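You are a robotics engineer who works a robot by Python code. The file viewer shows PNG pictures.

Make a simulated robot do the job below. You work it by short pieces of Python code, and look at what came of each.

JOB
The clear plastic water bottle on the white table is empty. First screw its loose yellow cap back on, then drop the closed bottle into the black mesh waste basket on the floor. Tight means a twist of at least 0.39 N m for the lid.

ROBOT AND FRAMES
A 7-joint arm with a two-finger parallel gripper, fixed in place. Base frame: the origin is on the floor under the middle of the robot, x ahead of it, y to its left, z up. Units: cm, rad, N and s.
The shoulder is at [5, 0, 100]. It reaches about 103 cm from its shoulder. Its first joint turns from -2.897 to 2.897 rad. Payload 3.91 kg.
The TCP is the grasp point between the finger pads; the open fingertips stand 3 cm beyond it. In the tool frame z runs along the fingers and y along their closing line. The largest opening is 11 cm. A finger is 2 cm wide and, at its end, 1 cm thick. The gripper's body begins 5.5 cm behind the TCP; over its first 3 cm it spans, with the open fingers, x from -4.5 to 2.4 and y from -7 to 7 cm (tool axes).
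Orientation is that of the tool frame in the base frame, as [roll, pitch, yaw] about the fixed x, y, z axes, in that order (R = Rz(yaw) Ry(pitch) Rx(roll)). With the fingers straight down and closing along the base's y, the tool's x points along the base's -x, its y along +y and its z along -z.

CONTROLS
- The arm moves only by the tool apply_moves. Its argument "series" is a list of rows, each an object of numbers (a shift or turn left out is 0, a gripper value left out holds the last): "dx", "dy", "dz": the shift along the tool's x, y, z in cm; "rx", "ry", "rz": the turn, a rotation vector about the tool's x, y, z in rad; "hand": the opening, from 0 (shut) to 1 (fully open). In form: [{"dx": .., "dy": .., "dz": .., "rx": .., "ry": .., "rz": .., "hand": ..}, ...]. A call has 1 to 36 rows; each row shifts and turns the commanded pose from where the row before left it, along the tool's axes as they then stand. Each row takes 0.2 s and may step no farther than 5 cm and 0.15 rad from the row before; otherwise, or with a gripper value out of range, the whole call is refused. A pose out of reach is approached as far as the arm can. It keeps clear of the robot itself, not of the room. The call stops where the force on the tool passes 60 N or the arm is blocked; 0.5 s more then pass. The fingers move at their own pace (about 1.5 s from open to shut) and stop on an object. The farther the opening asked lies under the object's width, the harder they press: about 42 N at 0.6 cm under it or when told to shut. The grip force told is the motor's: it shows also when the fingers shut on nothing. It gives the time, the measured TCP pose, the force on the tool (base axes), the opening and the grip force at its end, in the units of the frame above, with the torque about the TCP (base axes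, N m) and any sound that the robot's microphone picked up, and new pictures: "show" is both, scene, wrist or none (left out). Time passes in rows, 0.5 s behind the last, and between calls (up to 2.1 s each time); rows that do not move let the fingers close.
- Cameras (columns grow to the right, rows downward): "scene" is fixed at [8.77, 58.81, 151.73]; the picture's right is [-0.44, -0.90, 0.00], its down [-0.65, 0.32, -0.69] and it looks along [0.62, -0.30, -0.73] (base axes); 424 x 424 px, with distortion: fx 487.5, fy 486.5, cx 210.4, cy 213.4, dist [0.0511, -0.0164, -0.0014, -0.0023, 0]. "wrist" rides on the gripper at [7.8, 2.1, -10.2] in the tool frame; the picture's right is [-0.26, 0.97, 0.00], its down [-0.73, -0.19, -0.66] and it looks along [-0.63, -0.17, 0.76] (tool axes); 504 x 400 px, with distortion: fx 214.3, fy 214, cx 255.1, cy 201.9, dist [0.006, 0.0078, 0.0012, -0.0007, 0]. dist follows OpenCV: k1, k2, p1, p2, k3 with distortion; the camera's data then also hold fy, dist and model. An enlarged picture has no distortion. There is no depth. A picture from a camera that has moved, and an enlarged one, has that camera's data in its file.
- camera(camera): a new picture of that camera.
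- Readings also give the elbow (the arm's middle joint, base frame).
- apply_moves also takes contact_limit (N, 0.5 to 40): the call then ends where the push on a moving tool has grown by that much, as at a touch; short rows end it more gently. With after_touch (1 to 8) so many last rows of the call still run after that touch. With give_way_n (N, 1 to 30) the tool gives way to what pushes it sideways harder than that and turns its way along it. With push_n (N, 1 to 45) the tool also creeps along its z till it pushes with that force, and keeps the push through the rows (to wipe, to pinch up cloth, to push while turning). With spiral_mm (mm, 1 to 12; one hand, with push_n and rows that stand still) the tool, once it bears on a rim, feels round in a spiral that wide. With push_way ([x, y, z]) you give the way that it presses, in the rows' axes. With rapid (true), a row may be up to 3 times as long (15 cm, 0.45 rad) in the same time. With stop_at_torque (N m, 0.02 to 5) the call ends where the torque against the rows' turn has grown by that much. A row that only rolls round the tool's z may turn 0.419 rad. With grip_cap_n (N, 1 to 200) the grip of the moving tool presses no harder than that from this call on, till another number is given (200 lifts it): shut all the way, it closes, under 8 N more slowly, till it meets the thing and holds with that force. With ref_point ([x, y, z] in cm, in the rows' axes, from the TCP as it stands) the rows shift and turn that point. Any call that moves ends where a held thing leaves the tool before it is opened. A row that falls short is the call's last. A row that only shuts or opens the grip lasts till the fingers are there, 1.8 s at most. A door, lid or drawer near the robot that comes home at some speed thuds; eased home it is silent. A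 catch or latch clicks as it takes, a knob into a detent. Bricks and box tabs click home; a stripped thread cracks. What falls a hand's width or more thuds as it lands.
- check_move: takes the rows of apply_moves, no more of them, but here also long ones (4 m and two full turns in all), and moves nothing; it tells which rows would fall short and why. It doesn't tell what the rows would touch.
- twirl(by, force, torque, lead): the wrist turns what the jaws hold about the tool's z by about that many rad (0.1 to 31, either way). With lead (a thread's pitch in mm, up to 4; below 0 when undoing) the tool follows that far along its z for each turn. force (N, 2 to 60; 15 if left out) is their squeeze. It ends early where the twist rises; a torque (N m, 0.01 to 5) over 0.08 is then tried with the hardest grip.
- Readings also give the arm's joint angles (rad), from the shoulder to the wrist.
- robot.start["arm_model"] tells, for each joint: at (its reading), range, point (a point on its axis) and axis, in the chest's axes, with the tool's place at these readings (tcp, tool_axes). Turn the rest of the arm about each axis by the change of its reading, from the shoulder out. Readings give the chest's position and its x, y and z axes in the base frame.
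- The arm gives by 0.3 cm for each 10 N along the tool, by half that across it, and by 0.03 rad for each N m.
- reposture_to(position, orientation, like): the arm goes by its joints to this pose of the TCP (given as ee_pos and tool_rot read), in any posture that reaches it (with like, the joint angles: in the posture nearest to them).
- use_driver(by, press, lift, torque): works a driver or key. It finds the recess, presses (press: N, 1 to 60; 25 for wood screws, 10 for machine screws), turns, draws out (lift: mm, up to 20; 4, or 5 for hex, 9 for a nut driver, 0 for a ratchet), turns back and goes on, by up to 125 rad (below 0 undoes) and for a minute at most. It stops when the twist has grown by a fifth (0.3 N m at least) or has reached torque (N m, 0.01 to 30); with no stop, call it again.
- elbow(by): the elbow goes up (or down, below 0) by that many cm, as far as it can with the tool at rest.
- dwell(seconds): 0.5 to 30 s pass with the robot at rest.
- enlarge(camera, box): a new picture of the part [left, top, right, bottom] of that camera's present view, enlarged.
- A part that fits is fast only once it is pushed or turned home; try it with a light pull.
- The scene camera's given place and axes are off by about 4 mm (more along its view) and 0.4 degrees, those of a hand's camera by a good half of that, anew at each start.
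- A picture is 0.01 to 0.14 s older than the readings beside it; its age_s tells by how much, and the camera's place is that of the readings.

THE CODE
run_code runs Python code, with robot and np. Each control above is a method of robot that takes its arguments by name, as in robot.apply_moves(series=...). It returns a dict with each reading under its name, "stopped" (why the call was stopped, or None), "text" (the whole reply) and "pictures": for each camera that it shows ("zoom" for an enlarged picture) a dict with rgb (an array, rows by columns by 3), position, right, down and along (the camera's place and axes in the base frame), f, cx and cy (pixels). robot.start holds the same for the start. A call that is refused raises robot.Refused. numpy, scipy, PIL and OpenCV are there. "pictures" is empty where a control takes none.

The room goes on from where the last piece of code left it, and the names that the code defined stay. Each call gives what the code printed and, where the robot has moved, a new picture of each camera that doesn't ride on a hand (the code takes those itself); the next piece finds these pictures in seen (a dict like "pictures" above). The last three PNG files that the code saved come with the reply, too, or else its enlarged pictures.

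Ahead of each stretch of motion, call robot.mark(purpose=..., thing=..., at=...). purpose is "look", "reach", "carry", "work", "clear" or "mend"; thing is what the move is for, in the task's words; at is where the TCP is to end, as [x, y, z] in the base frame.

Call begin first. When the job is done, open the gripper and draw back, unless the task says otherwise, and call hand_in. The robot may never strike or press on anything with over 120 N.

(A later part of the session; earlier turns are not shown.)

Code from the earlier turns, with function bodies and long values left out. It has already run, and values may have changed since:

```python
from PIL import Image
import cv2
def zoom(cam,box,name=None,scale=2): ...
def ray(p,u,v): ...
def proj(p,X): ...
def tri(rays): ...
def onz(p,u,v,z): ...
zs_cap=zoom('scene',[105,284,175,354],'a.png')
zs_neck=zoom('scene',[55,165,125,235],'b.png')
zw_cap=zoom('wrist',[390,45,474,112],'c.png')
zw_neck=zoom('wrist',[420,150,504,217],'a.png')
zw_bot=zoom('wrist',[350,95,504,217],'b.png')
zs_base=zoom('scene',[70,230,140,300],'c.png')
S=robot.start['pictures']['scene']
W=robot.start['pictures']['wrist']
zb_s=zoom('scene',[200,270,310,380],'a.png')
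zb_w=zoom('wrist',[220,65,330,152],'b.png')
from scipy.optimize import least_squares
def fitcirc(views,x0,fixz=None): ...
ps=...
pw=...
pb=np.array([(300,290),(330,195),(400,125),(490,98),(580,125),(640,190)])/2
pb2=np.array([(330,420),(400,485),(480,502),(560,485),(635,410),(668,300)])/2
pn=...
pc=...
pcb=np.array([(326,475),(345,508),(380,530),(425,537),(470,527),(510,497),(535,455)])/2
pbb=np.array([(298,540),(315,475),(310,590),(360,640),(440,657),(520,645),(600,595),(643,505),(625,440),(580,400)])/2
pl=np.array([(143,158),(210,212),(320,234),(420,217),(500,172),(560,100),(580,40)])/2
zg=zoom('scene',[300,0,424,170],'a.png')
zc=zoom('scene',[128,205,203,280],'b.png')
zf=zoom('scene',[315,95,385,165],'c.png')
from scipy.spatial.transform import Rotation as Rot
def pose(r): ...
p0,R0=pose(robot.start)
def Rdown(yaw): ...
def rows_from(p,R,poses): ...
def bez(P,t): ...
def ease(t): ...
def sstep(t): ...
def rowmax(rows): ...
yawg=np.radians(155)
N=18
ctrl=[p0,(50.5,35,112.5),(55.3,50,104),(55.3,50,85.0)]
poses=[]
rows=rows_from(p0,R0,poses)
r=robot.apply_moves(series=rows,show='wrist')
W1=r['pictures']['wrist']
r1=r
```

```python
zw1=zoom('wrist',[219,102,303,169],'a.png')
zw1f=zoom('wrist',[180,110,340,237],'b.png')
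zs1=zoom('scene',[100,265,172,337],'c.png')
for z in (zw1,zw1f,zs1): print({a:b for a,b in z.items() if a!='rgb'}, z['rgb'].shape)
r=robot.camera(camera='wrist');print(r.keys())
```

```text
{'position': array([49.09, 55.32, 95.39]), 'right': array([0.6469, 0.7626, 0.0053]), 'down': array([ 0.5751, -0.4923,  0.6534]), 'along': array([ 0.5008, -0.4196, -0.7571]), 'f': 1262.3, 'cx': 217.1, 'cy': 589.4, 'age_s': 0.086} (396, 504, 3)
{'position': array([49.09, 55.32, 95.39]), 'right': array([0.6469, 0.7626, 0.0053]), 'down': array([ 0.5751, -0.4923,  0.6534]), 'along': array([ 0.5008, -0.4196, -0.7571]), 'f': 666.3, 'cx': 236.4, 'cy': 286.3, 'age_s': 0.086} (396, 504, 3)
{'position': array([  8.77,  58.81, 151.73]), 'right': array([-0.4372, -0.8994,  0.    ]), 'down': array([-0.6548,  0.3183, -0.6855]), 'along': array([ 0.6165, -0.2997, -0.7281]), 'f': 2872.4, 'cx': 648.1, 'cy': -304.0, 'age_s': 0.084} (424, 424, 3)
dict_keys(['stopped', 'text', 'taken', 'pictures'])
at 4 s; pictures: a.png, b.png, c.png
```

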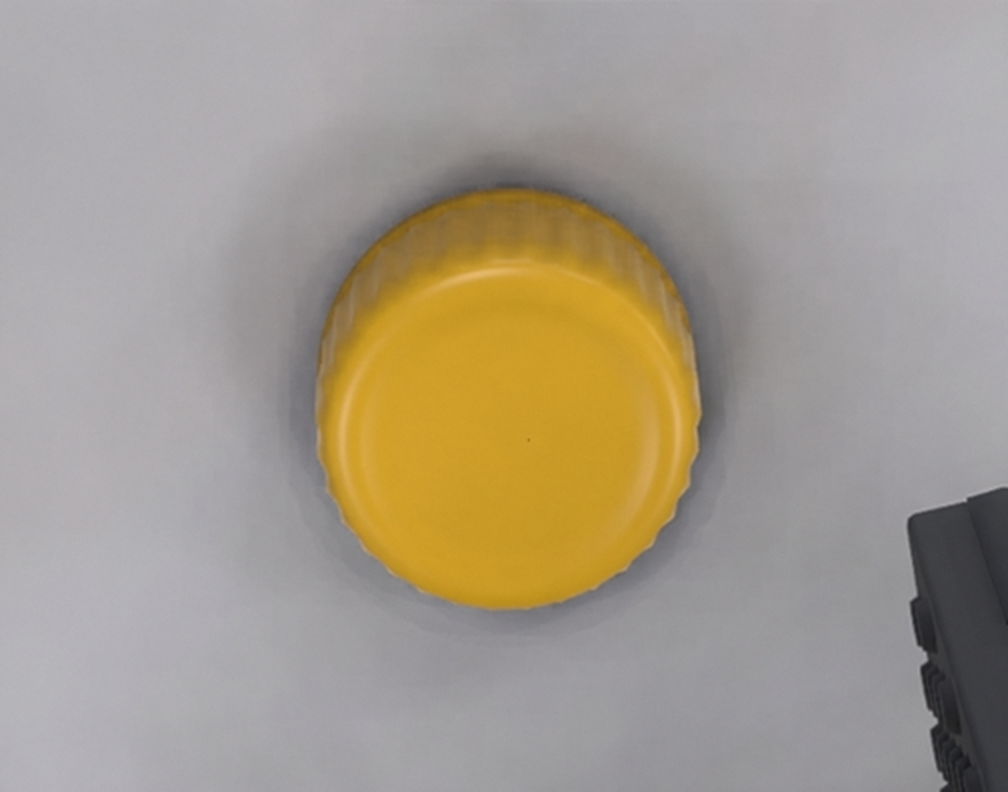

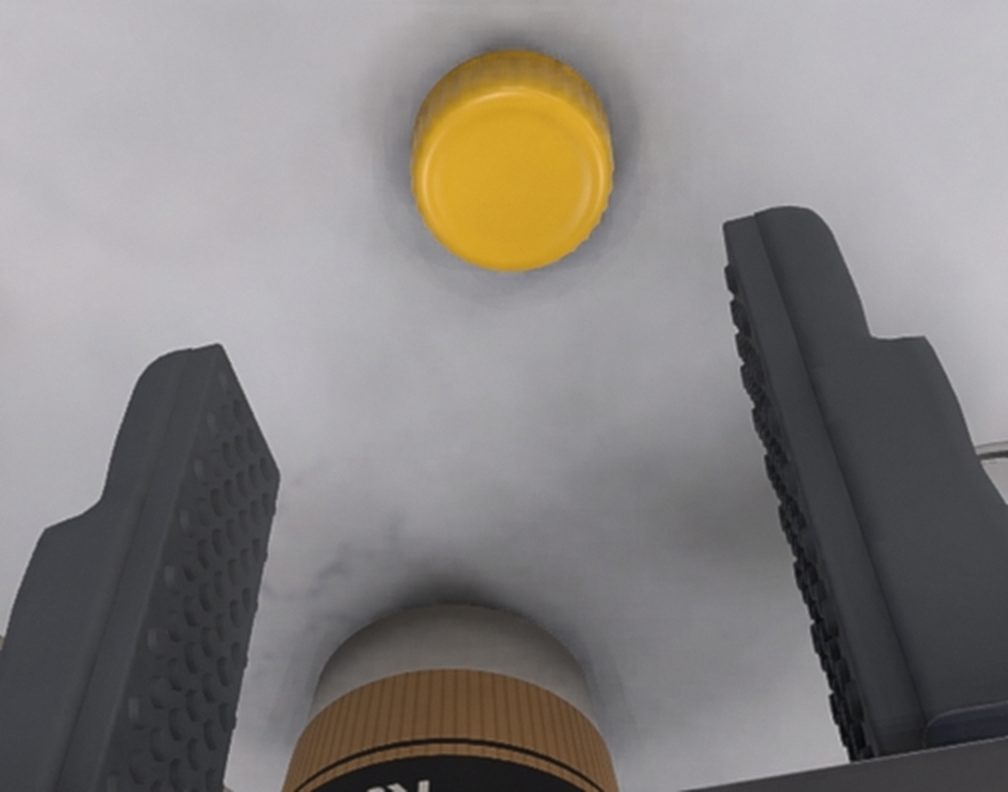

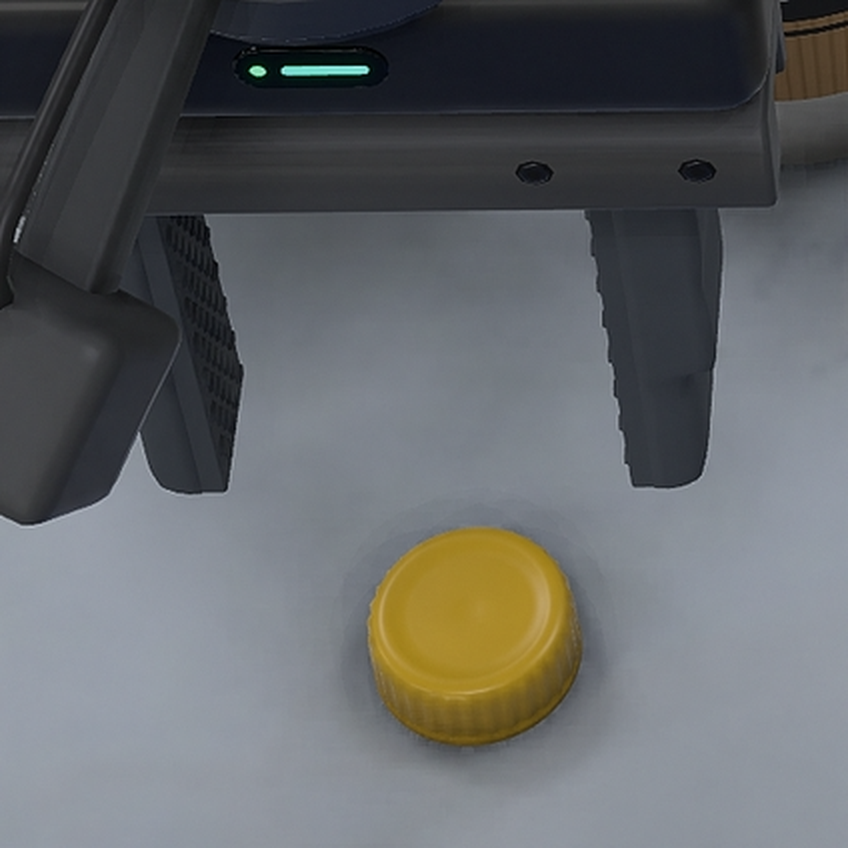

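```python
def ymask(p):
    im=p['rgb'].astype(float); return (im[...,0]-im[...,2])/(im[...,0]+im[...,2]+1)
def support(p,thr=0.17,seed=None):
    m=(cv2.resize(ymask(p),None,fx=4,fy=4,interpolation=cv2.INTER_CUBIC)>thr).astype(np.uint8)
    n,lab,st,c=cv2.connectedComponentsWithStats(m)
    k=1+np.argmax(st[1:,4]) if seed is None else lab[int(seed[1]*4),int(seed[0]*4)]
    ys,xs=np.nonzero(lab==k); P=(np.stack([xs,ys],1)+.5)/4-.5
    P=cv2.convexHull(P.astype(np.float32))[:,0]
    return (P@DIRS.T).max(0)
TH=np.linspace(0,2*np.pi,24,endpoint=False);DIRS=np.stack([np.cos(TH),np.sin(TH)],1)
A=np.linspace(0,2*np.pi,90,endpoint=False);CIR=np.stack([np.cos(A),np.sin(A),0*A],1)
def capmodel(c,r,h,ch=0.12):
    c=np.array(c);return np.vstack([c+CIR*r,c+CIR*(r-0.015)+[0,0,h-ch],c+CIR*(r-ch)+[0,0,h]])
def corr(p,d):
    B=np.stack([p['right'],p['down'],p['along']],1)
    U,_,Vt=np.linalg.svd(B);B=U@Vt
    q=dict(p);q['position']=p['position']+B@d[:3];B2=B@Rot.from_rotvec(d[3:6]).as_matrix()
    q['right'],q['down'],q['along']=B2.T;return q
p1,R1=pose(r1)
sup={k:support(p) for k,p in dict(zs_cap=zs_cap,zw_cap=zw_cap,zw1=zw1).items()}
def h2(u,v,s=2): return np.array([(u+.5)/s-.5,(v+.5)/s-.5])
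# finger corner observations: (cam, pic, pose idx, opening, sx, sy, pix)
fobs=[('w',zw1f,1,5.54,1,1,h2(723,223)),('w',zw1f,1,5.54,1,-1,h2(219,343)),('w',zw1f,1,5.54,-1,-1,h2(280,472)),
('w',W,0,10.99,1,1,h2(678,271)),('w',W,0,10.99,1,-1,h2(358,347)),('w',W,0,10.99,-1,-1,h2(382,388)),
('s',zs1,1,5.54,1,1,h2(228,491)),('s',zs1,1,5.54,-1,1,h2(243,372)),('s',zs1,1,5.54,1,-1,h2(633,486)),
('s',zf,0,10.99,1,1,h2(291,791)),('s',zg,0,10.99,1,-1,h2(755,677)),('s',zg,0,10.99,-1,-1,h2(708,637))]
pts={'cloth':[('s',S,h2(671,989,3)),('w',W,h2(731,95)),('w',W1,h2(230,301))],
 'stain':[('s',S,h2(225,1061,3)),('w',W1,h2(768,31))],
 'plug':[('s',S,h2(177,795,3)),('w',W1,h2(847,392))],
 'neck':[('s',zs_neck,h2(402,353)),('w',zw_neck,h2(965,478))],
 'base':[('s',zs_base,h2(470,518)),('w',zw_bot,h2(490,258))]}
PS=[(p0,R0),(p1,R1)]
names=list(pts)
def res(x,verbose=False):
    D={'s':x[0:6],'w':x[6:12]};fx,fy,fz=x[12:15];cap=x[15:18];cr,chh=x[18:20]
    out=[x[0:3]/[.4,.4,.6],x[3:6]/.006,x[6:9]/[.2,.2,.3],x[9:12]/.0035,[(fx-.95)/.1,fy/.1,(fz-3)/.05]]
    for c,p,i,o,sx,sy,uv in fobs:
        X=PS[i][0]+PS[i][1]@np.array([sx*fx,sy*(o/2+fy),fz]);q=corr(p,D[c])
        dist=(X-q['position'])@q['along']; e=(proj(q,X)[0]-uv)/p['f']*dist
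        out.append(e/(0.04 if c=='w' else 0.07))
        if verbose: print('f',c,e.round(3))
    for k,c,p in (('zs_cap','s',zs_cap),('zw_cap','w',zw_cap),('zw1','w',zw1)):
        q=corr(p,D[c]);dist=(cap-q['position'])@q['along']
        e=((proj(q,capmodel(cap,cr,chh))@DIRS.T).max(0)-sup[k])/p['f']*dist
        # split off the shift part, which pose noise can explain
        t=np.linalg.lstsq(DIRS,e,rcond=None)[0]
        out.append((e-DIRS@t)/0.02);out.append(t/(0.12 if k=='zw_cap' else 0.04))
        if verbose: print(k,t.round(3),(e-DIRS@t).std().round(3),(e-DIRS@t).mean().round(3))
    for j,k in enumerate(names):
        X=x[20+3*j:23+3*j]
        for c,p,uv in pts[k]:
            q=corr(p,D[c]);dist=(X-q['position'])@q['along'];e=(proj(q,X)[0]-uv)/p['f']*dist
            out.append(e/0.15)
            if verbose: print(k,c,e.round(2))
    return np.concatenate([np.ravel(o) for o in out])
x0=np.r_[np.zeros(12),.95,0,3,55.3,50,75.4,1.57,1.3,47.3,37.8,75.8,56,61,75.5,74,60,75.7,68.3,51.8,96.5,68,51.8,75.7]
s=least_squares(res,x0);res(s.x,True);np.set_printoptions(suppress=True,precision=3)
sd=np.sqrt(np.diag(np.linalg.inv(s.jac.T@s.jac)))
print(s.x[:6],s.x[6:12],s.x[12:15]);print('cap',s.x[15:20],sd[15:20]);print(dict(zip(names,s.x[20:].reshape(-1,3))))
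DS,DW=s.x[:6],s.x[6:12]
```

```text
f w [-0.016  0.063]
f w [-0.048  0.087]
f w [-0.052  0.132]
f w [ 0.02  -0.094]
f w [ 0.045 -0.079]
f w [ 0.039 -0.124]
f s [ 0.005 -0.052]
f s [0.005 0.016]
f s [-0.038 -0.057]
f s [ 0.037 -0.006]
f s [-0.009  0.005]
f s [-0.036  0.047]
zs_cap [0.009 0.007] 0.008 0.002
zw_cap [-0.007 -0.103] 0.013 -0.005
zw1 [0.013 0.013] 0.007 0.003
cloth s [0.06 0.07]
cloth w [0.05 0.05]
cloth w [0.   0.02]
stain s [0.05 0.03]
stain w [0.05 0.02]
plug s [-0.04  0.06]
plug w [-0.02  0.06]
neck s [-0.01 -0.02]
neck w [-0.   -0.02]
base s [-0.02 -0.04]
base w [-0.02 -0.04]
[ 0.028 -0.094  0.732  0.001 -0.003  0.007] [-0.036 -0.071  0.356 -0.001 -0.006 -0.001] [0.947 0.042 2.987]
cap [56.208 49.988 74.832  1.559  1.234] [0.062 0.045 0.123 0.006 0.024]
{'cloth': array([47.831, 37.664, 75.149]), 'stain': array([55.139, 62.061, 74.971]), 'plug': array([75.136, 59.948, 74.765]), 'neck': array([68.918, 51.716, 96.076]), 'base': array([68.775, 51.789, 75.022])}
at 4 s; pictures: none, as the robot has not moved
```

```python
def camB(p):
    B=np.stack([p['right'],p['down'],p['along']],1);U,_,Vt=np.linalg.svd(B);return U@Vt
for (p,R),w_ in zip(PS,(W,W1)):
    print(R.T@(w_['position']-p), Rot.from_matrix(R.T@camB(w_)).as_rotvec())
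print(zw1['position'],W1['position'],r['pictures']['wrist']['position'])
am=robot.start['arm_model']
def fk(q,chest=(0,0,99.9)):
    T=np.eye(4)
    for a,pt,ax,qq in zip(am['at'],am['point'],am['axis'],q):
        ax=np.array(ax)/np.linalg.norm(ax);Rr=Rot.from_rotvec(ax*(qq-a)).as_matrix();M=np.eye(4);M[:3,:3]=Rr;M[:3,3]=np.array(pt)-Rr@np.array(pt);T=T@M
    return T[:3,:3]@np.array(am['tcp'])+T[:3,3]+np.array(chest), T[:3,:3]@np.array(am['tool_axes']).T
for rr in (robot.start,r1):
    a,b=fk(rr['joint angles']);print(a,Rot.from_matrix(b).as_euler('xyz'),rr['ee_pos'],rr['tool_rot'])
```

```text
[  7.892   2.009 -10.303] [-0.504 -0.649  1.743]
[  7.878   2.167 -10.066] [-0.498 -0.651  1.745]
[49.09 55.32 95.39] [49.09 55.32 95.39] [49.09 55.32 95.39]
[ 45.822  17.437 113.554] [ 3.141 -0.     3.14 ] [45.95, 17.56, 113.48] [-3.141, -0.001, 3.141]
[55.274 49.991 85.167] [3.137 0.    2.701] [55.32, 50.06, 85.31] [3.135, 0.0, 2.701]
at 4 s; pictures: none, as the robot has not moved
```

```python
Rct=Rot.from_rotvec([-0.502,-0.650,1.744]).as_matrix(); tct=np.array([7.83,2.12,-10.21])
def toolpose(w_):
    R=camB(w_)@Rct.T; return w_['position']-R@tct,R
PS=[toolpose(W),toolpose(W1)]
for p,R in PS: print(p,Rot.from_matrix(R).as_euler('xyz'))
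s=least_squares(res,x0);res(s.x,True)
sd=np.sqrt(np.diag(np.linalg.inv(s.jac.T@s.jac)))
print(s.x[:6],s.x[6:12],s.x[12:15]);print('cap',s.x[15:20],sd[15:20]);print(dict(zip(names,s.x[20:].reshape(-1,3))))
DS,DW=s.x[:6],s.x[6:12]
print('cap in tool',PS[1][1].T@(s.x[15:18]-PS[1][0]))
```

```text
[ 45.9    17.469 113.578] [ 3.141 -0.    -3.141]
[55.256 50.096 85.156] [ 3.138 -0.002  2.699]
f w [ 0.012 -0.013]
f w [-0.003 -0.   ]
f w [-0.015  0.04 ]
f w [-0.014 -0.004]
f w [0.006 0.01 ]
f w [ 0.006 -0.026]
f s [-0.01  -0.023]
f s [-0.002  0.036]
f s [-0.012 -0.015]
f s [ 0.034 -0.022]
f s [-0.002  0.01 ]
f s [-0.038  0.041]
zs_cap [ 0.007 -0.014] 0.008 0.002
zw_cap [ 0.    -0.077] 0.013 -0.003
zw1 [ 0.006 -0.01 ] 0.007 0.002
cloth s [0.06 0.06]
cloth w [0.05 0.07]
cloth w [-0.  0.]
stain s [0.03 0.02]
stain w [0.03 0.01]
plug s [-0.02  0.03]
plug w [-0.01  0.04]
neck s [-0.   -0.01]
neck w [-0.   -0.01]
base s [-0.02 -0.03]
base w [-0.01 -0.03]
[ 0.032 -0.037  0.366  0.002 -0.003  0.005] [-0.096 -0.1    0.179 -0.001 -0.006 -0.002] [0.959 0.078 2.991]
cap [56.064 50.022 74.854  1.564  1.234] [0.062 0.044 0.123 0.006 0.024]
{'cloth': array([47.666, 37.657, 75.193]), 'stain': array([55.005, 62.149, 74.918]), 'plug': array([74.91 , 60.018, 74.891]), 'neck': array([68.836, 51.808, 96.084]), 'base': array([68.65 , 51.848, 75.003])}
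cap in tool [-0.784  0.238 10.301]
at 4 s; pictures: none, as the robot has not moved
```

```python
cap0=s.x[15:18].copy();neck0=s.x[20:].reshape(-1,3)[3].copy()
pA,RA=PS[1]
tgt=np.array([cap0[0],cap0[1],78.15])
N=12;poses=[]
for i in range(1,N+1):
    t=i/N;sz=1-(1-t)**1.6
    q=pA+(tgt-pA)*np.array([sstep(t/0.6),sstep(t/0.6),sz])
    poses.append((q,Rot.from_rotvec(Rot.from_matrix(Rdown(2.699)@RA.T).as_rotvec()*t).as_matrix()@RA,0.5-0.09*t))
rows=rows_from(pA,RA,poses)
robot.mark(purpose='reach',thing='yellow cap',at=tgt.round(2).tolist())
r2=robot.apply_moves(series=rows,contact_limit=4,show='wrist');print(r2['text'])
W2=r2['pictures']['wrist'];p2,R2=toolpose(W2);print(p2,Rot.from_matrix(R2).as_euler('xyz'))
zw2=zoom('wrist',[200,120,312,209],'a.png')
zs2=zoom('scene',[105,284,175,354],'b.png')
def fitcap(p,D,c0,r=1.564,h=1.234,**k):
    q=corr(p,D);sp=support(p,**k)
    f=lambda c:(proj(q,capmodel(c,r,h))@DIRS.T).max(0)-sp
    o=least_squares(f,c0,loss='soft_l1');return o.x,o.fun.std()
c,e=fitcap(zw2,DW,cap0);print(c,e,R2.T@(c-p2))
```

```text
time: 7.8
ee_pos: [56.08, 49.79, 78.0]
tool_rot: [-3.141, 0.005, 2.702]
contact_force: [-1.0, -0.6, -0.7]
wrist_torque: [0.0, 0.0, 0.0]
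opening: 4.9
gripper_force: 0.0
joint angles: [-0.744, 0.99, 0.054, 1.237, -0.061, 0.916, 1.25]
elbow: [32.33, 25.53, 119.95]
joints allow a turn about the tool's z of: [2.269, -4.712]
chest position: [0.02, -0.01, 99.9]
chest axes: [[1.0, -0.0002, -0.0001], [0.0002, 1.0, -0.0001], [0.0001, 0.0001, 1.0]]
[56.102 49.801 78.038] [-3.139  0.     2.702]
[56.074 49.838 74.817] 0.8775349045638878 [0.042 0.03  3.221]
at 8 s; pictures: scene, a.png, b.png
```

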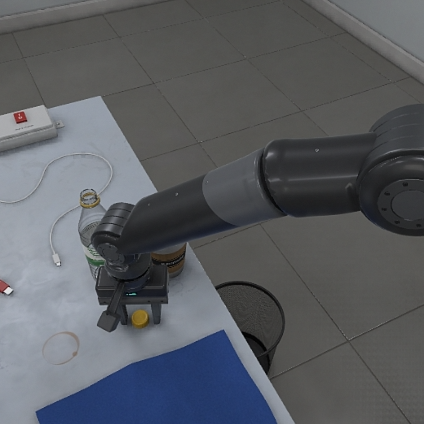

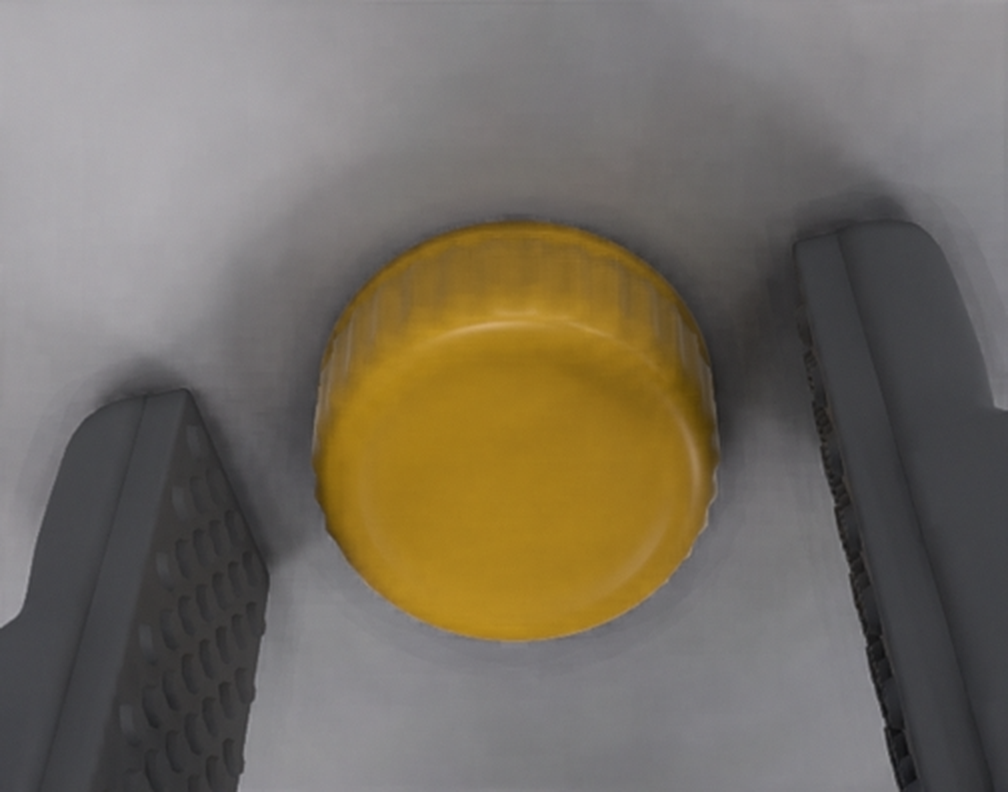

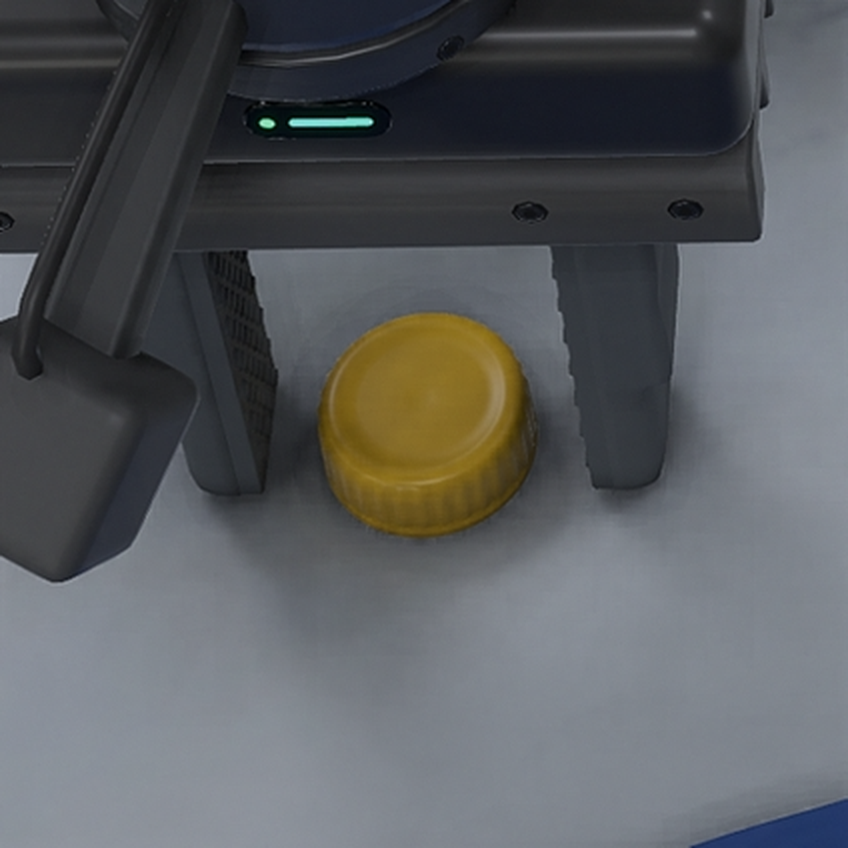

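```python
robot.mark(purpose='reach',thing='yellow cap',at=[56.1,49.9,78.05])
r3=robot.apply_moves(series=[dict(hand=0.0)],show='wrist');print(r3['text'])
zw3=zoom('wrist',[200,120,312,209],'a.png')
p3,R3=toolpose(r3['pictures']['wrist']);print(p3,Rot.from_matrix(R3).as_euler('xyz'))
if 2.6<r3['opening']<3.3:
    pA=np.array([56.08,49.9,78.06]);RA=Rdown(2.702)
    tgt=np.array([68.75,51.75,102.7]);N=32
    v=np.minimum(1,np.minimum(np.arange(1,N+1)/5,np.arange(N,0,-1)/4));prof=np.cumsum(v)/v.sum()
    ctrl=[pA,pA+[0,0,14],pA+[-1,0,27],tgt+[-5,-0.7,5.5],tgt+[0,0,3],tgt]
    poses=[]
    for i in range(1,N+1):
        t=i/N;poses.append((bez(ctrl,0.6*sstep(t)+0.4*t),Rdown(2.702+3.85*prof[i-1]),None))
    for q,Q,h in poses[::2]: print(q.round(1),round(np.hypot(*(q-tgt)[:2]),1),round(np.degrees(np.arctan2(Q[1,0],Q[0,0]))))
    rows=rows_from(pA,RA,poses);print(rowmax(rows))
    print(robot.check_move(series=rows)['text'])
```

```text
time: 8.9
ee_pos: [56.03, 49.74, 78.04]
tool_rot: [-3.141, 0.005, 2.702]
contact_force: [-0.1, -1.0, -0.6]
mean force: [-0.05, 0.07, -0.05]
wrist_torque: [-0.02, 0.01, 0.02]
opening: 3.05
gripper_force: 42.4
joint angles: [-0.744, 0.988, 0.054, 1.241, -0.061, 0.915, 1.25]
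elbow: [32.33, 25.53, 119.95]
joints allow a turn about the tool's z of: [2.269, -4.712]
chest position: [0.02, -0.01, 99.9]
chest axes: [[1.0, -0.0002, -0.0001], [0.0002, 1.0, -0.0001], [0.0001, 0.0001, 1.0]]
[56.062 49.752 78.078] [-3.139  0.     2.702]
[56.1 49.9 79.1] 12.8 156
[56.1 49.9 81.7] 12.8 164
[56.1 49.9 85. ] 12.8 178
[56.2 49.9 88.7] 12.7 -166
[56.5 50.  92.6] 12.4 -151
[57.2 50.1 96.3] 11.7 -136
[58.3 50.3 99.6] 10.6 -120
[ 59.7  50.5 102.2] 9.1 -105
[ 61.4  50.7 104. ] 7.4 -89
[ 63.2  51.  105.1] 5.6 -74
[ 65.   51.2 105.4] 3.8 -58
[ 66.4  51.4 105.3] 2.3 -43
[ 67.5  51.6 104.8] 1.2 -27
[ 68.3  51.7 104.1] 0.5 -12
[ 68.6  51.7 103.5] 0.1 4
[ 68.7  51.7 102.9] 0.0 13
(np.float64(1.948783292445821), np.float64(0.13508771929824637))
would fall short: row 21, 22, 23, 24, 26 (row 21: the arm is stretched; short by 0.8 cm and 0.122 rad; no clear posture reaches the last pose from here; it does with the tool turned by [0.454, -0.262, 0.0] rad about the base axes)
at 9 s; pictures: scene, a.png
```

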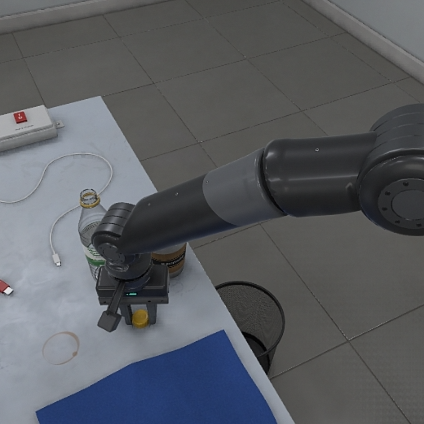

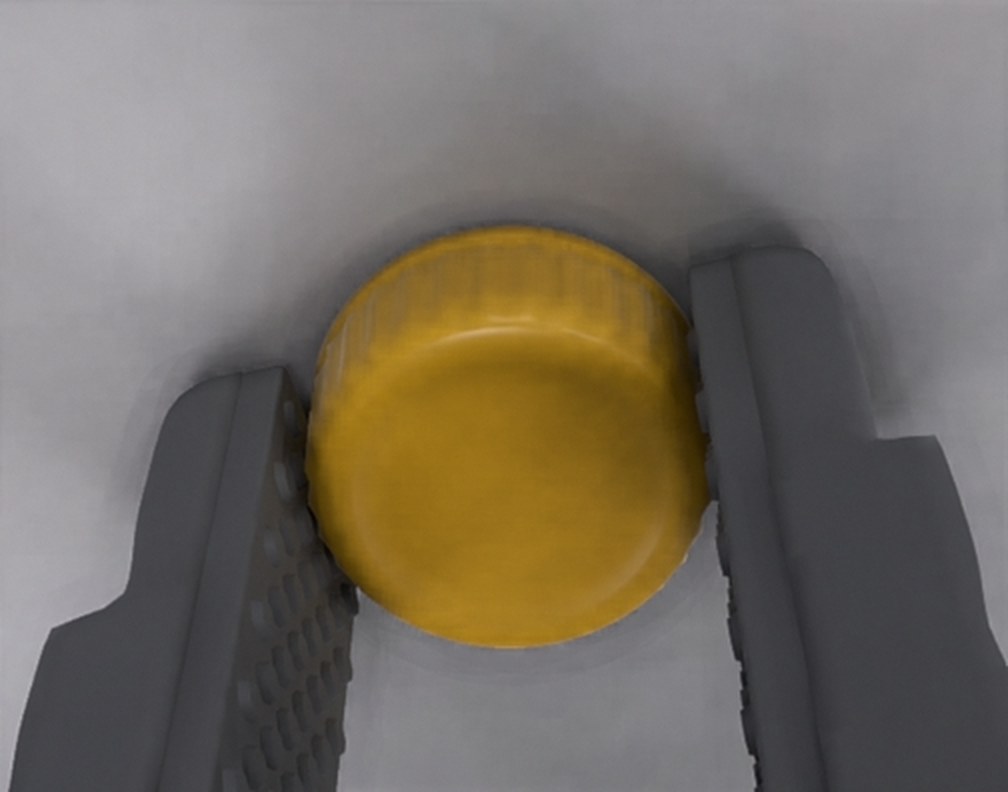

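```python
pA=np.array([56.06,49.8,78.06]);RA=Rdown(2.702)
def chk(wps,p=None,R=None):
    rows=rows_from(pA if p is None else p,RA if R is None else R,[(np.array(q,float),Q,None) for q,Q in wps]);return robot.check_move(series=rows)['text']
for P2 in [(52.6,59.4),(52.8,59.8),(52,62)]:
    print(P2,chk([((56,49.8,100),Rdown(np.radians(265))),((*P2,103.5),Rdown(np.radians(375))),((*P2,98.0),Rdown(np.radians(375))),((*P2,98.0),Rdown(np.radians(260))),((*P2,98.0),Rdown(np.radians(150))),((*P2,98.0),Rdown(np.radians(65)))]))
def Rtilt(yaw,tilt):  # tool z leans toward azimuth yaw+pi
    return Rdown(yaw)@Rot.from_rotvec([0,-tilt,0]).as_matrix()
Rb=Rtilt(np.radians(219),np.radians(22));print(Rb)
g=np.array([68.78,51.82,95.2])-2.0*Rb[:,2];print(g)
print(chk([((56,49.8,95),Rdown(np.radians(190))),(g-4*Rb[:,2],Rb),(g,Rb),(g+[0,0,2],Rb),(g+[-16.2,7.6,2],Rb),(g+[-16.2,7.6,0],Rb)]))
Sc=corr(S,DS)
# cloth edge, stain and cup in the corrected scene camera
im=S['rgb'].astype(int);blue=(im[...,2]-im[...,0])>45
for u in range(40,225,12):
    v=np.nonzero(blue[300:,u])[0]
    if len(v): print('cloth edge',onz(Sc,u,300+v[0]-.5,75.1).round(1))
pcup=np.array([(120,300),(150,195),(250,100),(410,62),(560,90),(660,170),(688,260),(650,370),(540,460),(390,490),(240,460),(150,385)])/2
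print('cup',fitcirc([(corr(zc,DS),pcup)],[64,41,86,4.4],86.3))
print('stain',onz(Sc,183/3,1043/3,74.9),onz(Sc,237/3,1030/3,74.9))
zcl=zoom('scene',[40,320,144,424],'a.png')
```

```text
(52.6, 59.4) every row is in reach
(52.8, 59.8) every row is in reach
(52, 62) every row is in reach
[[-0.721 -0.629  0.291]
 [-0.583  0.777  0.236]
 [-0.375  0.    -0.927]]
[68.198 51.349 97.054]
every row is in reach
cloth edge [48.2 69.3 75.1]
cloth edge [48.2 67.5 75.1]
cloth edge [48.3 65.6 75.1]
cloth edge [48.2 63.7 75.1]
cloth edge [48.3 61.8 75.1]
cloth edge [48.6 59.7 75.1]
cloth edge [48.7 57.7 75.1]
cloth edge [49.  55.5 75.1]
cloth edge [48.9 53.4 75.1]
cloth edge [48.7 51.4 75.1]
cloth edge [48.3 49.4 75.1]
cloth edge [48.1 47.3 75.1]
cloth edge [47.9 45.2 75.1]
cloth edge [48.  42.9 75.1]
cloth edge [47.9 40.6 75.1]
cloth edge [47.9 38.3 75.1]
cup (array([64.805, 41.074, 86.   ,  4.518]), np.float64(0.036133860781389505))
stain [57.117 63.968 74.9  ] [56.544 61.024 74.9  ]
at 9 s; pictures: scene, a.png
```

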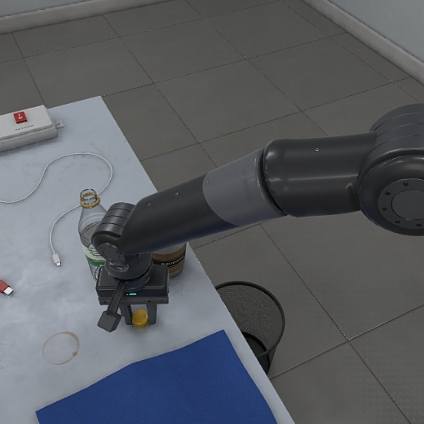

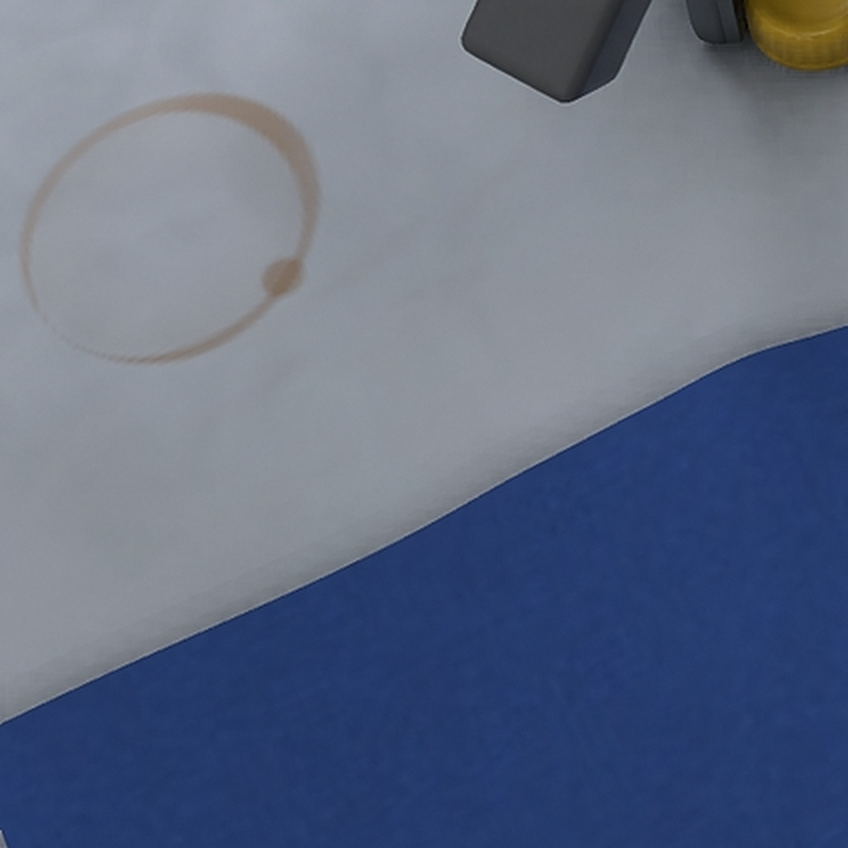

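```python
g=np.array([68.78,51.82,95.2])-2.0*Rb[:,2];zb=Rb[:,2]
N=20;ctrl=[pA,pA+[0,0,13],pA+[0,0,26],g-9*zb,g-4*zb,g]
poses=[]
for i in range(1,N+1):
    t=i/N;sp=0.75*sstep(t)+0.25*t
    yaw=2.702+(np.radians(219)-2.702)*sstep((t-0.05)/0.72)
    tilt=np.radians(22)*sstep((t-0.3)/0.5)
    poses.append((bez(ctrl,sp),Rtilt(yaw,tilt),0.45+0.1*min(1,t/0.5)))
# coarse point model of the hand, for clearance checks
def box(x,y,z,n=5): return np.array([[a,b,c] for a in np.linspace(*x,n) for b in np.linspace(*y,n) for c in np.linspace(*z,n)])
def handpts(op):
    fl=np.vstack([CIR[::6]*4.6+[0,0,z] for z in (-11,-14,-17,-20,-23)])
    return np.vstack([box((-1,1),(op/2,op/2+1.6),(-5.5,3)),box((-1,1),(-op/2-1.6,-op/2),(-5.5,3)),box((-2.4,2.4),(-5.5,5.5),(-10.5,-5.5),7),box((-4.5,-2.4),(-3,3),(-10.5,-5.5)),box((6,10.5),(0,4.5),(-13,-8.5)),fl])
def cyl_d(P,c,prof):
    pr=np.array(prof,float);zz=np.linspace(pr[0,0],pr[-1,0],60);rr=np.interp(zz,pr[:,0],pr[:,1])
    rad=np.hypot(P[:,0]-c[0],P[:,1]-c[1])
    return np.sqrt(np.maximum(rad[:,None]-rr[None],0)**2+(P[:,2:3]-zz[None])**2).min()
BOT=[(74.9,3.25),(89.5,3.25),(93.6,1.65),(96.1,1.4)];CUP=[(74.9,3),(86.4,4.55)]
def clear(poses,bot,op=None):
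    out=[]
    for q,Q,h in poses:
        P=handpts(op if op else 11*h)@Q.T+q;out.append((cyl_d(P,bot,BOT),cyl_d(P,(64.8,41.1),CUP)))
    return np.array(out).round(1).T
print(clear(poses,(68.75,51.8)))
rows=rows_from(pA,RA,poses);print(rowmax(rows))
ck=robot.check_move(series=rows)['text'];print(ck)
cl=clear(poses,(68.75,51.8))
if ck.startswith('every') and cl.min()>0.9:
    robot.mark(purpose='mend',thing='yellow cap',at=pA.round(2).tolist())
    robot.apply_moves(series=[dict(hand=0.45)])
    robot.mark(purpose='reach',thing='water bottle',at=g.round(2).tolist())
    r4=robot.apply_moves(series=rows,show='wrist');print(r4['text'])
    W4=r4['pictures']['wrist'];p4,R4=toolpose(W4);print(p4,Rot.from_matrix(R4).as_euler('xyz'),Rot.from_matrix(Rb).as_euler('xyz'))
    zw4=zoom('wrist',[180,110,340,237],'a.png')
    zs4=zoom('scene',[55,165,125,235],'b.png')
```

```text
[[ 4.2  4.2  4.2  4.6  5.6  5.8  6.9  7.5  7.1  5.9  4.9  4.2  3.5  2.8
   2.2  1.7  1.6  1.5  1.5  1.4]
 [ 2.7  2.6  3.5  5.5  4.8  4.8  6.3  8.3 10.2 11.4 12.2 12.4 12.2 11.8
  11.2 10.6 10.   9.5  9.1  8.9]]
(np.float64(3.0582474040536636), np.float64(0.12420160659895643))
every row is in reach
time: 14.3
ee_pos: [68.17, 51.52, 97.08]
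tool_rot: [-3.134, 0.382, -2.456]
contact_force: [-0.1, -0.3, -0.2]
wrist_torque: [0.0, 0.02, -0.05]
opening: 6.03
gripper_force: 0.0
joint angles: [-0.56, 0.876, 0.264, 1.012, -0.269, 0.899, 0.134]
elbow: [33.89, 19.13, 123.87]
joints allow a turn about the tool's z of: [3.316, -3.491]
chest position: [0.02, -0.01, 99.9]
chest axes: [[1.0, -0.0002, -0.0001], [0.0002, 1.0, -0.0001], [0.0001, 0.0001, 1.0]]
[68.258 51.432 97.087] [-3.132  0.382 -2.456] [ 3.142  0.384 -2.461]
at 14 s; pictures: scene, a.png, b.png
```

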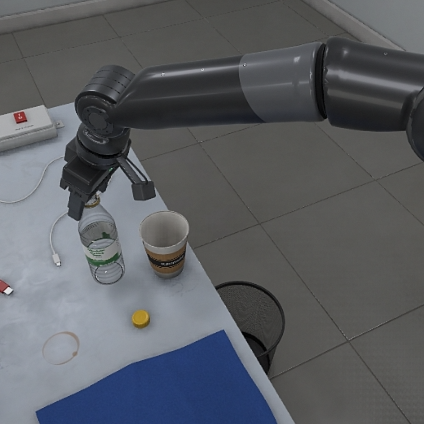

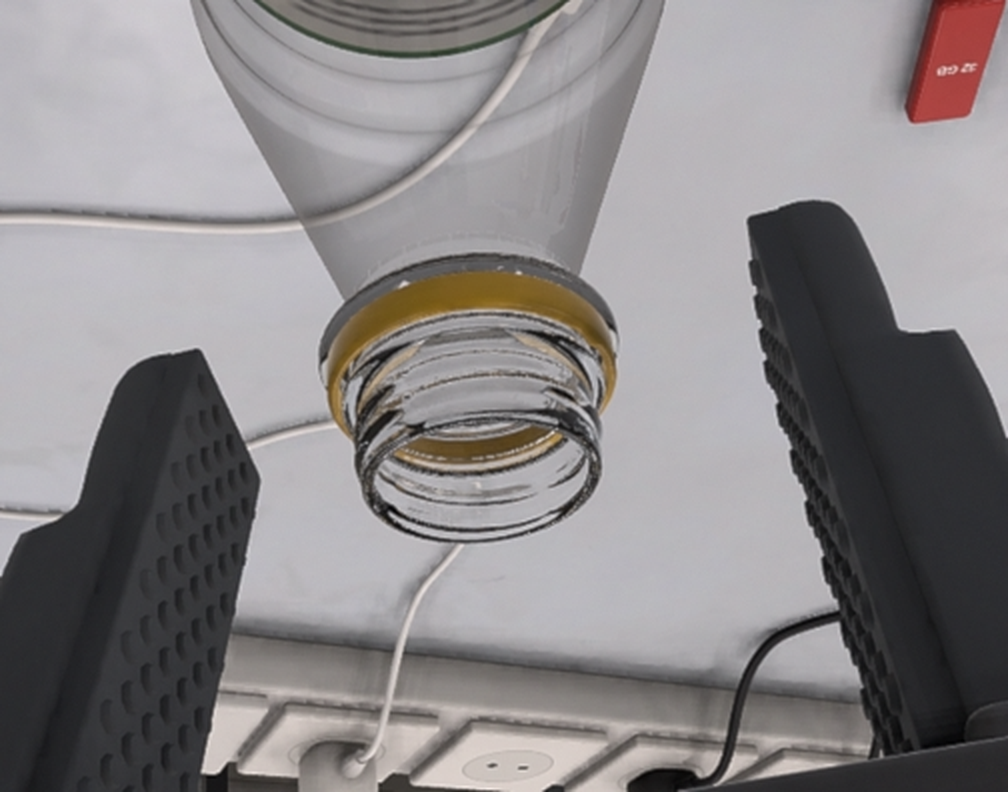

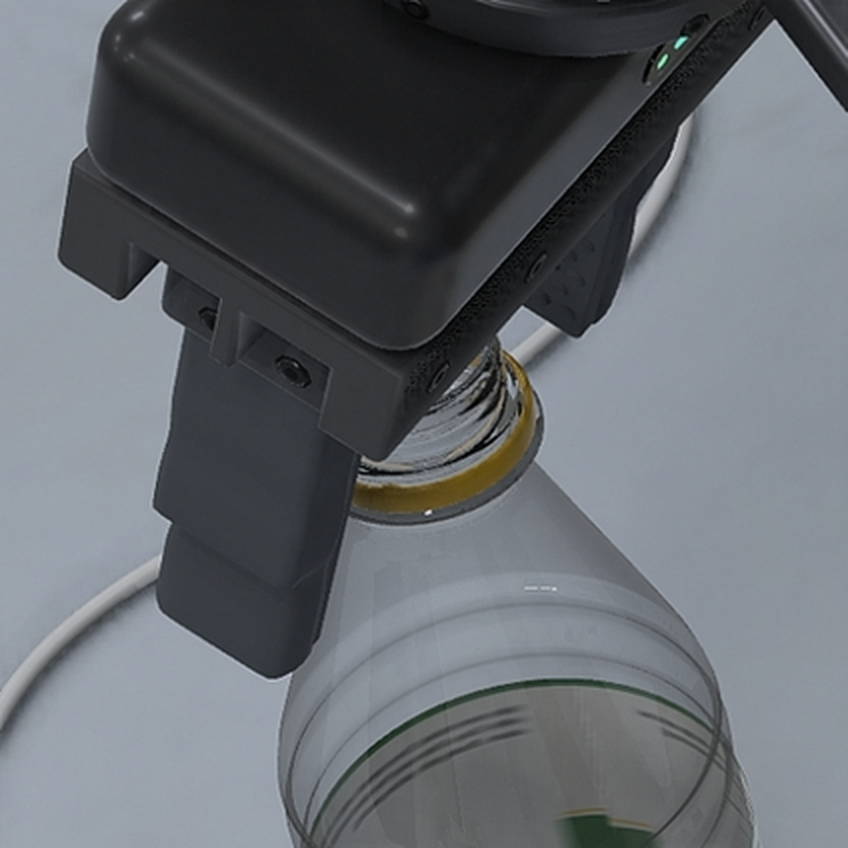

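```python
q4=corr(zw4,DW)
def fitring(q,pts,c0,r):
    pts=np.array([h2(*p) for p in pts])
    A2=np.linspace(0,2*np.pi,720);C2=np.stack([np.cos(A2),np.sin(A2),0*A2],1)
    def f(c):
        return [np.hypot(*(onz(q,u,v,c[2])[:2]-c[:2]))-r for u,v in pts]
    o=least_squares(f,c0);return o.x,o.fun.std()
top4=[(362,482),(375,515),(420,535),(480,542),(545,530),(590,500),(602,465),(585,430),(540,413),(480,410),(420,420),(378,445)]
fl4=[(319,365),(335,312),(390,270),(470,254),(550,266),(605,305),(620,350)]
c,e=fitring(q4,top4,neck0,1.32);print(c,e,R4.T@(c-p4))
c,e=fitring(q4,fl4,neck0-[0,0,1.7],1.68);print(c,e,R4.T@(c-p4))
print(tri([ray(q4,*h2(482,474)),ray(corr(zs_neck,DS),*h2(402,353))]))
```

```text
[69.055 51.878 96.043] 0.031430315791525915 [-0.445 -0.146  1.305]
[69.037 51.845 94.432] 0.026216584064940884 [ 0.188 -0.147  2.787]
(array([68.89 , 51.798, 96.052]), [np.float64(0.021402937424658333), np.float64(0.021402937424676236)])
at 14 s; pictures: none, as the robot has not moved
```

```python
robot.mark(purpose='reach',thing='water bottle',at=[68.35,51.35,96.8])
r5=robot.apply_moves(series=[dict(dy=-0.12,dz=0.3,hand=0.45),dict(hand=0.0)],grip_cap_n=15,show='wrist');print(r5['text'])
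W5=r5['pictures']['wrist'];p5,R5=toolpose(W5);print(p5)
zw5=zoom('wrist',[130,0,382,200],'a.png')
zs5=zoom('scene',[70,230,140,300],'b.png')
```

```text
time: 17.6
ee_pos: [68.25, 51.54, 96.83]
tool_rot: [-3.134, 0.382, -2.456]
contact_force: [0.1, -0.8, 0.8]
wrist_torque: [-0.05, 0.03, -0.01]
opening: 2.57
gripper_force: 12.2
joint angles: [-0.56, 0.88, 0.262, 1.011, -0.269, 0.897, 0.134]
elbow: [33.81, 19.34, 124.1]
joints allow a turn about the tool's z of: [3.316, -3.491]
chest position: [0.02, -0.01, 99.9]
chest axes: [[1.0, -0.0002, -0.0001], [0.0002, 1.0, -0.0001], [0.0001, 0.0001, 1.0]]
[68.291 51.537 96.909]
at 18 s; pictures: scene, a.png, b.png
```

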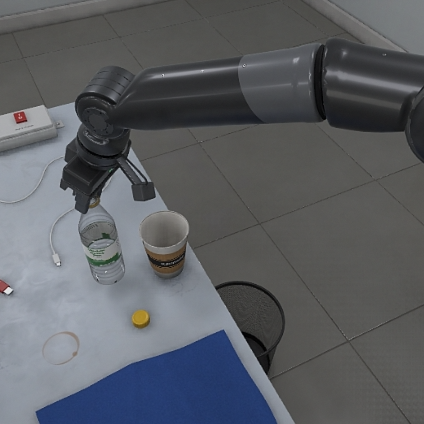

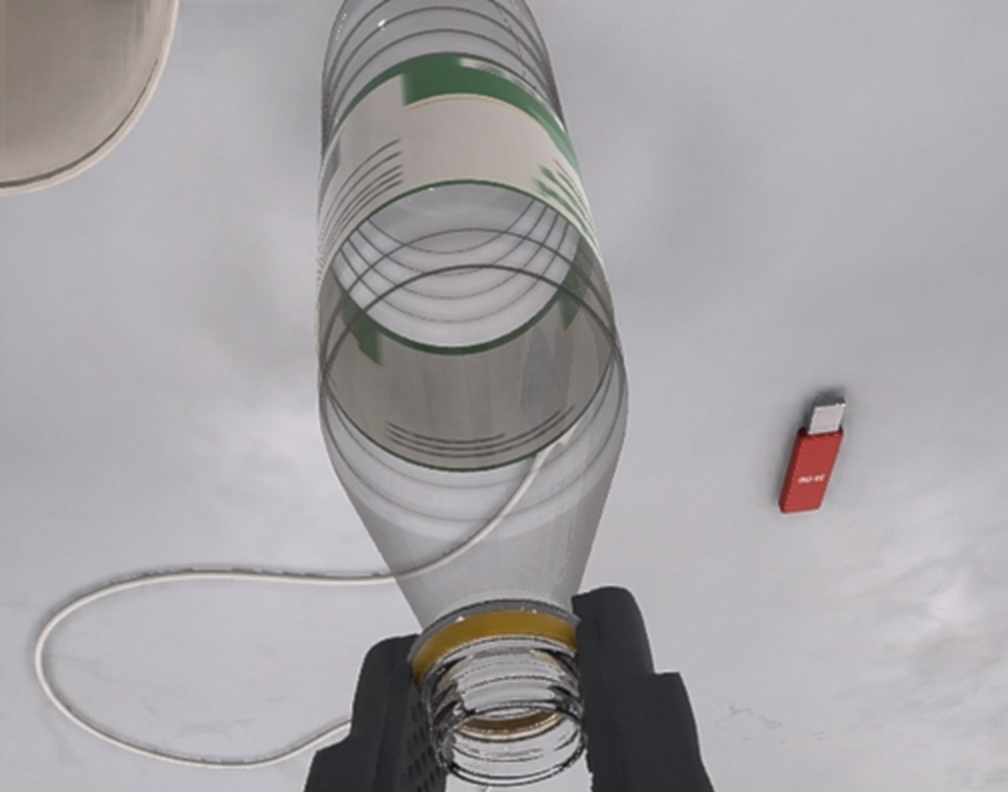

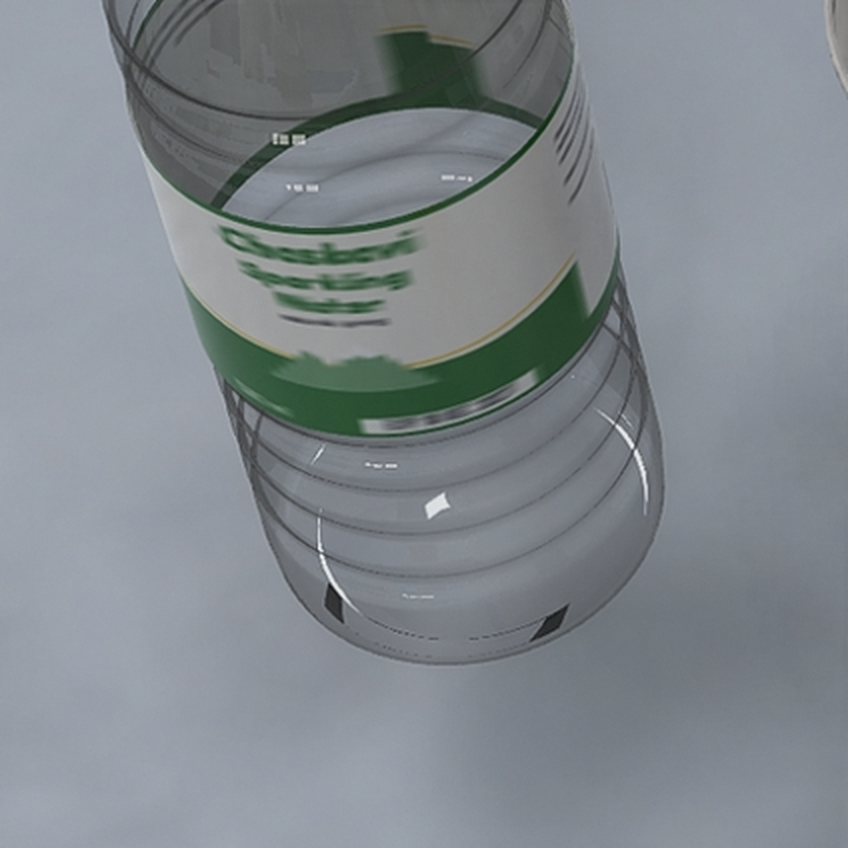

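```python
pA=np.array([68.29,51.5,96.85]);d=np.array([-15.85,7.9,0]);tgt=pA+d
N=12;ctrl=[pA,pA+[0,0,3.5],tgt+[0,0,3.5],tgt+[0,0,0.6]]
poses=[(bez(ctrl,0.6*sstep(i/N)+0.4*i/N),Rb,None) for i in range(1,N+1)]
rows=rows_from(pA,Rb,poses);print(rowmax(rows),robot.check_move(series=rows)['text'])
robot.mark(purpose='carry',thing='water bottle',at=tgt.round(2).tolist())
r6=robot.apply_moves(series=rows);print(r6['ee_pos'],r6['stopped'],r6['opening'],r6['contact_force'])
if r6['stopped'] is None and r6['opening']>2.3:
    dn=Rb.T@np.array([0,0,-0.1])
    r7=robot.apply_moves(series=[dict(dx=dn[0],dy=dn[1],dz=dn[2])]*9,contact_limit=2.0,show='wrist');print(r7['text'])
    W7=r7['pictures']['wrist'];p7,R7=toolpose(W7);print(p7)
    zw7=zoom('wrist',[130,0,382,200],'a.png')
    zs7=zoom('scene',[10,240,170,400],'b.png')
```

```text
(np.float64(2.819768616135989), np.float64(0.0)) every row is in reach
[54.81, 58.26, 98.88] stopped in row 10: the held thing left the tool; the commanded pose is now the measured one 0.67 [0.3, -0.2, 0.9]
at 20 s; pictures: scene
```

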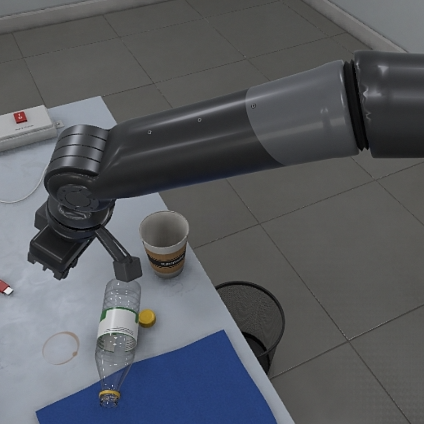

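```python
print(r6['text'])
W6=robot.camera(camera='wrist')['pictures']['wrist'];p6,R6=toolpose(W6);print(p6)
Image.fromarray(W6['rgb']).resize((1008,800),Image.LANCZOS).save('a.png')
zs6=zoom('scene',[50,265,200,415],'b.png')
zs6c=zoom('scene',[128,205,203,280],'c.png')
```

```text
time: 20.0
ee_pos: [54.81, 58.26, 98.88]
tool_rot: [-3.137, 0.386, -2.457]
contact_force: [0.3, -0.2, 0.9]
wrist_torque: [0.01, 0.06, -0.02]
opening: 0.67
gripper_force: 0.0
joint angles: [-0.757, 0.724, 0.218, 1.237, -0.305, 0.834, 0.377]
elbow: [26.52, 21.82, 128.87]
joints allow a turn about the tool's z of: [3.316, -3.665]
chest position: [0.02, -0.01, 99.9]
chest axes: [[1.0, -0.0002, -0.0001], [0.0002, 1.0, -0.0001], [0.0001, 0.0001, 1.0]]
stopped in row 10: the held thing left the tool; the commanded pose is now the measured one
[54.891 58.23  98.938]
at 20 s; pictures: a.png, b.png, c.png
```

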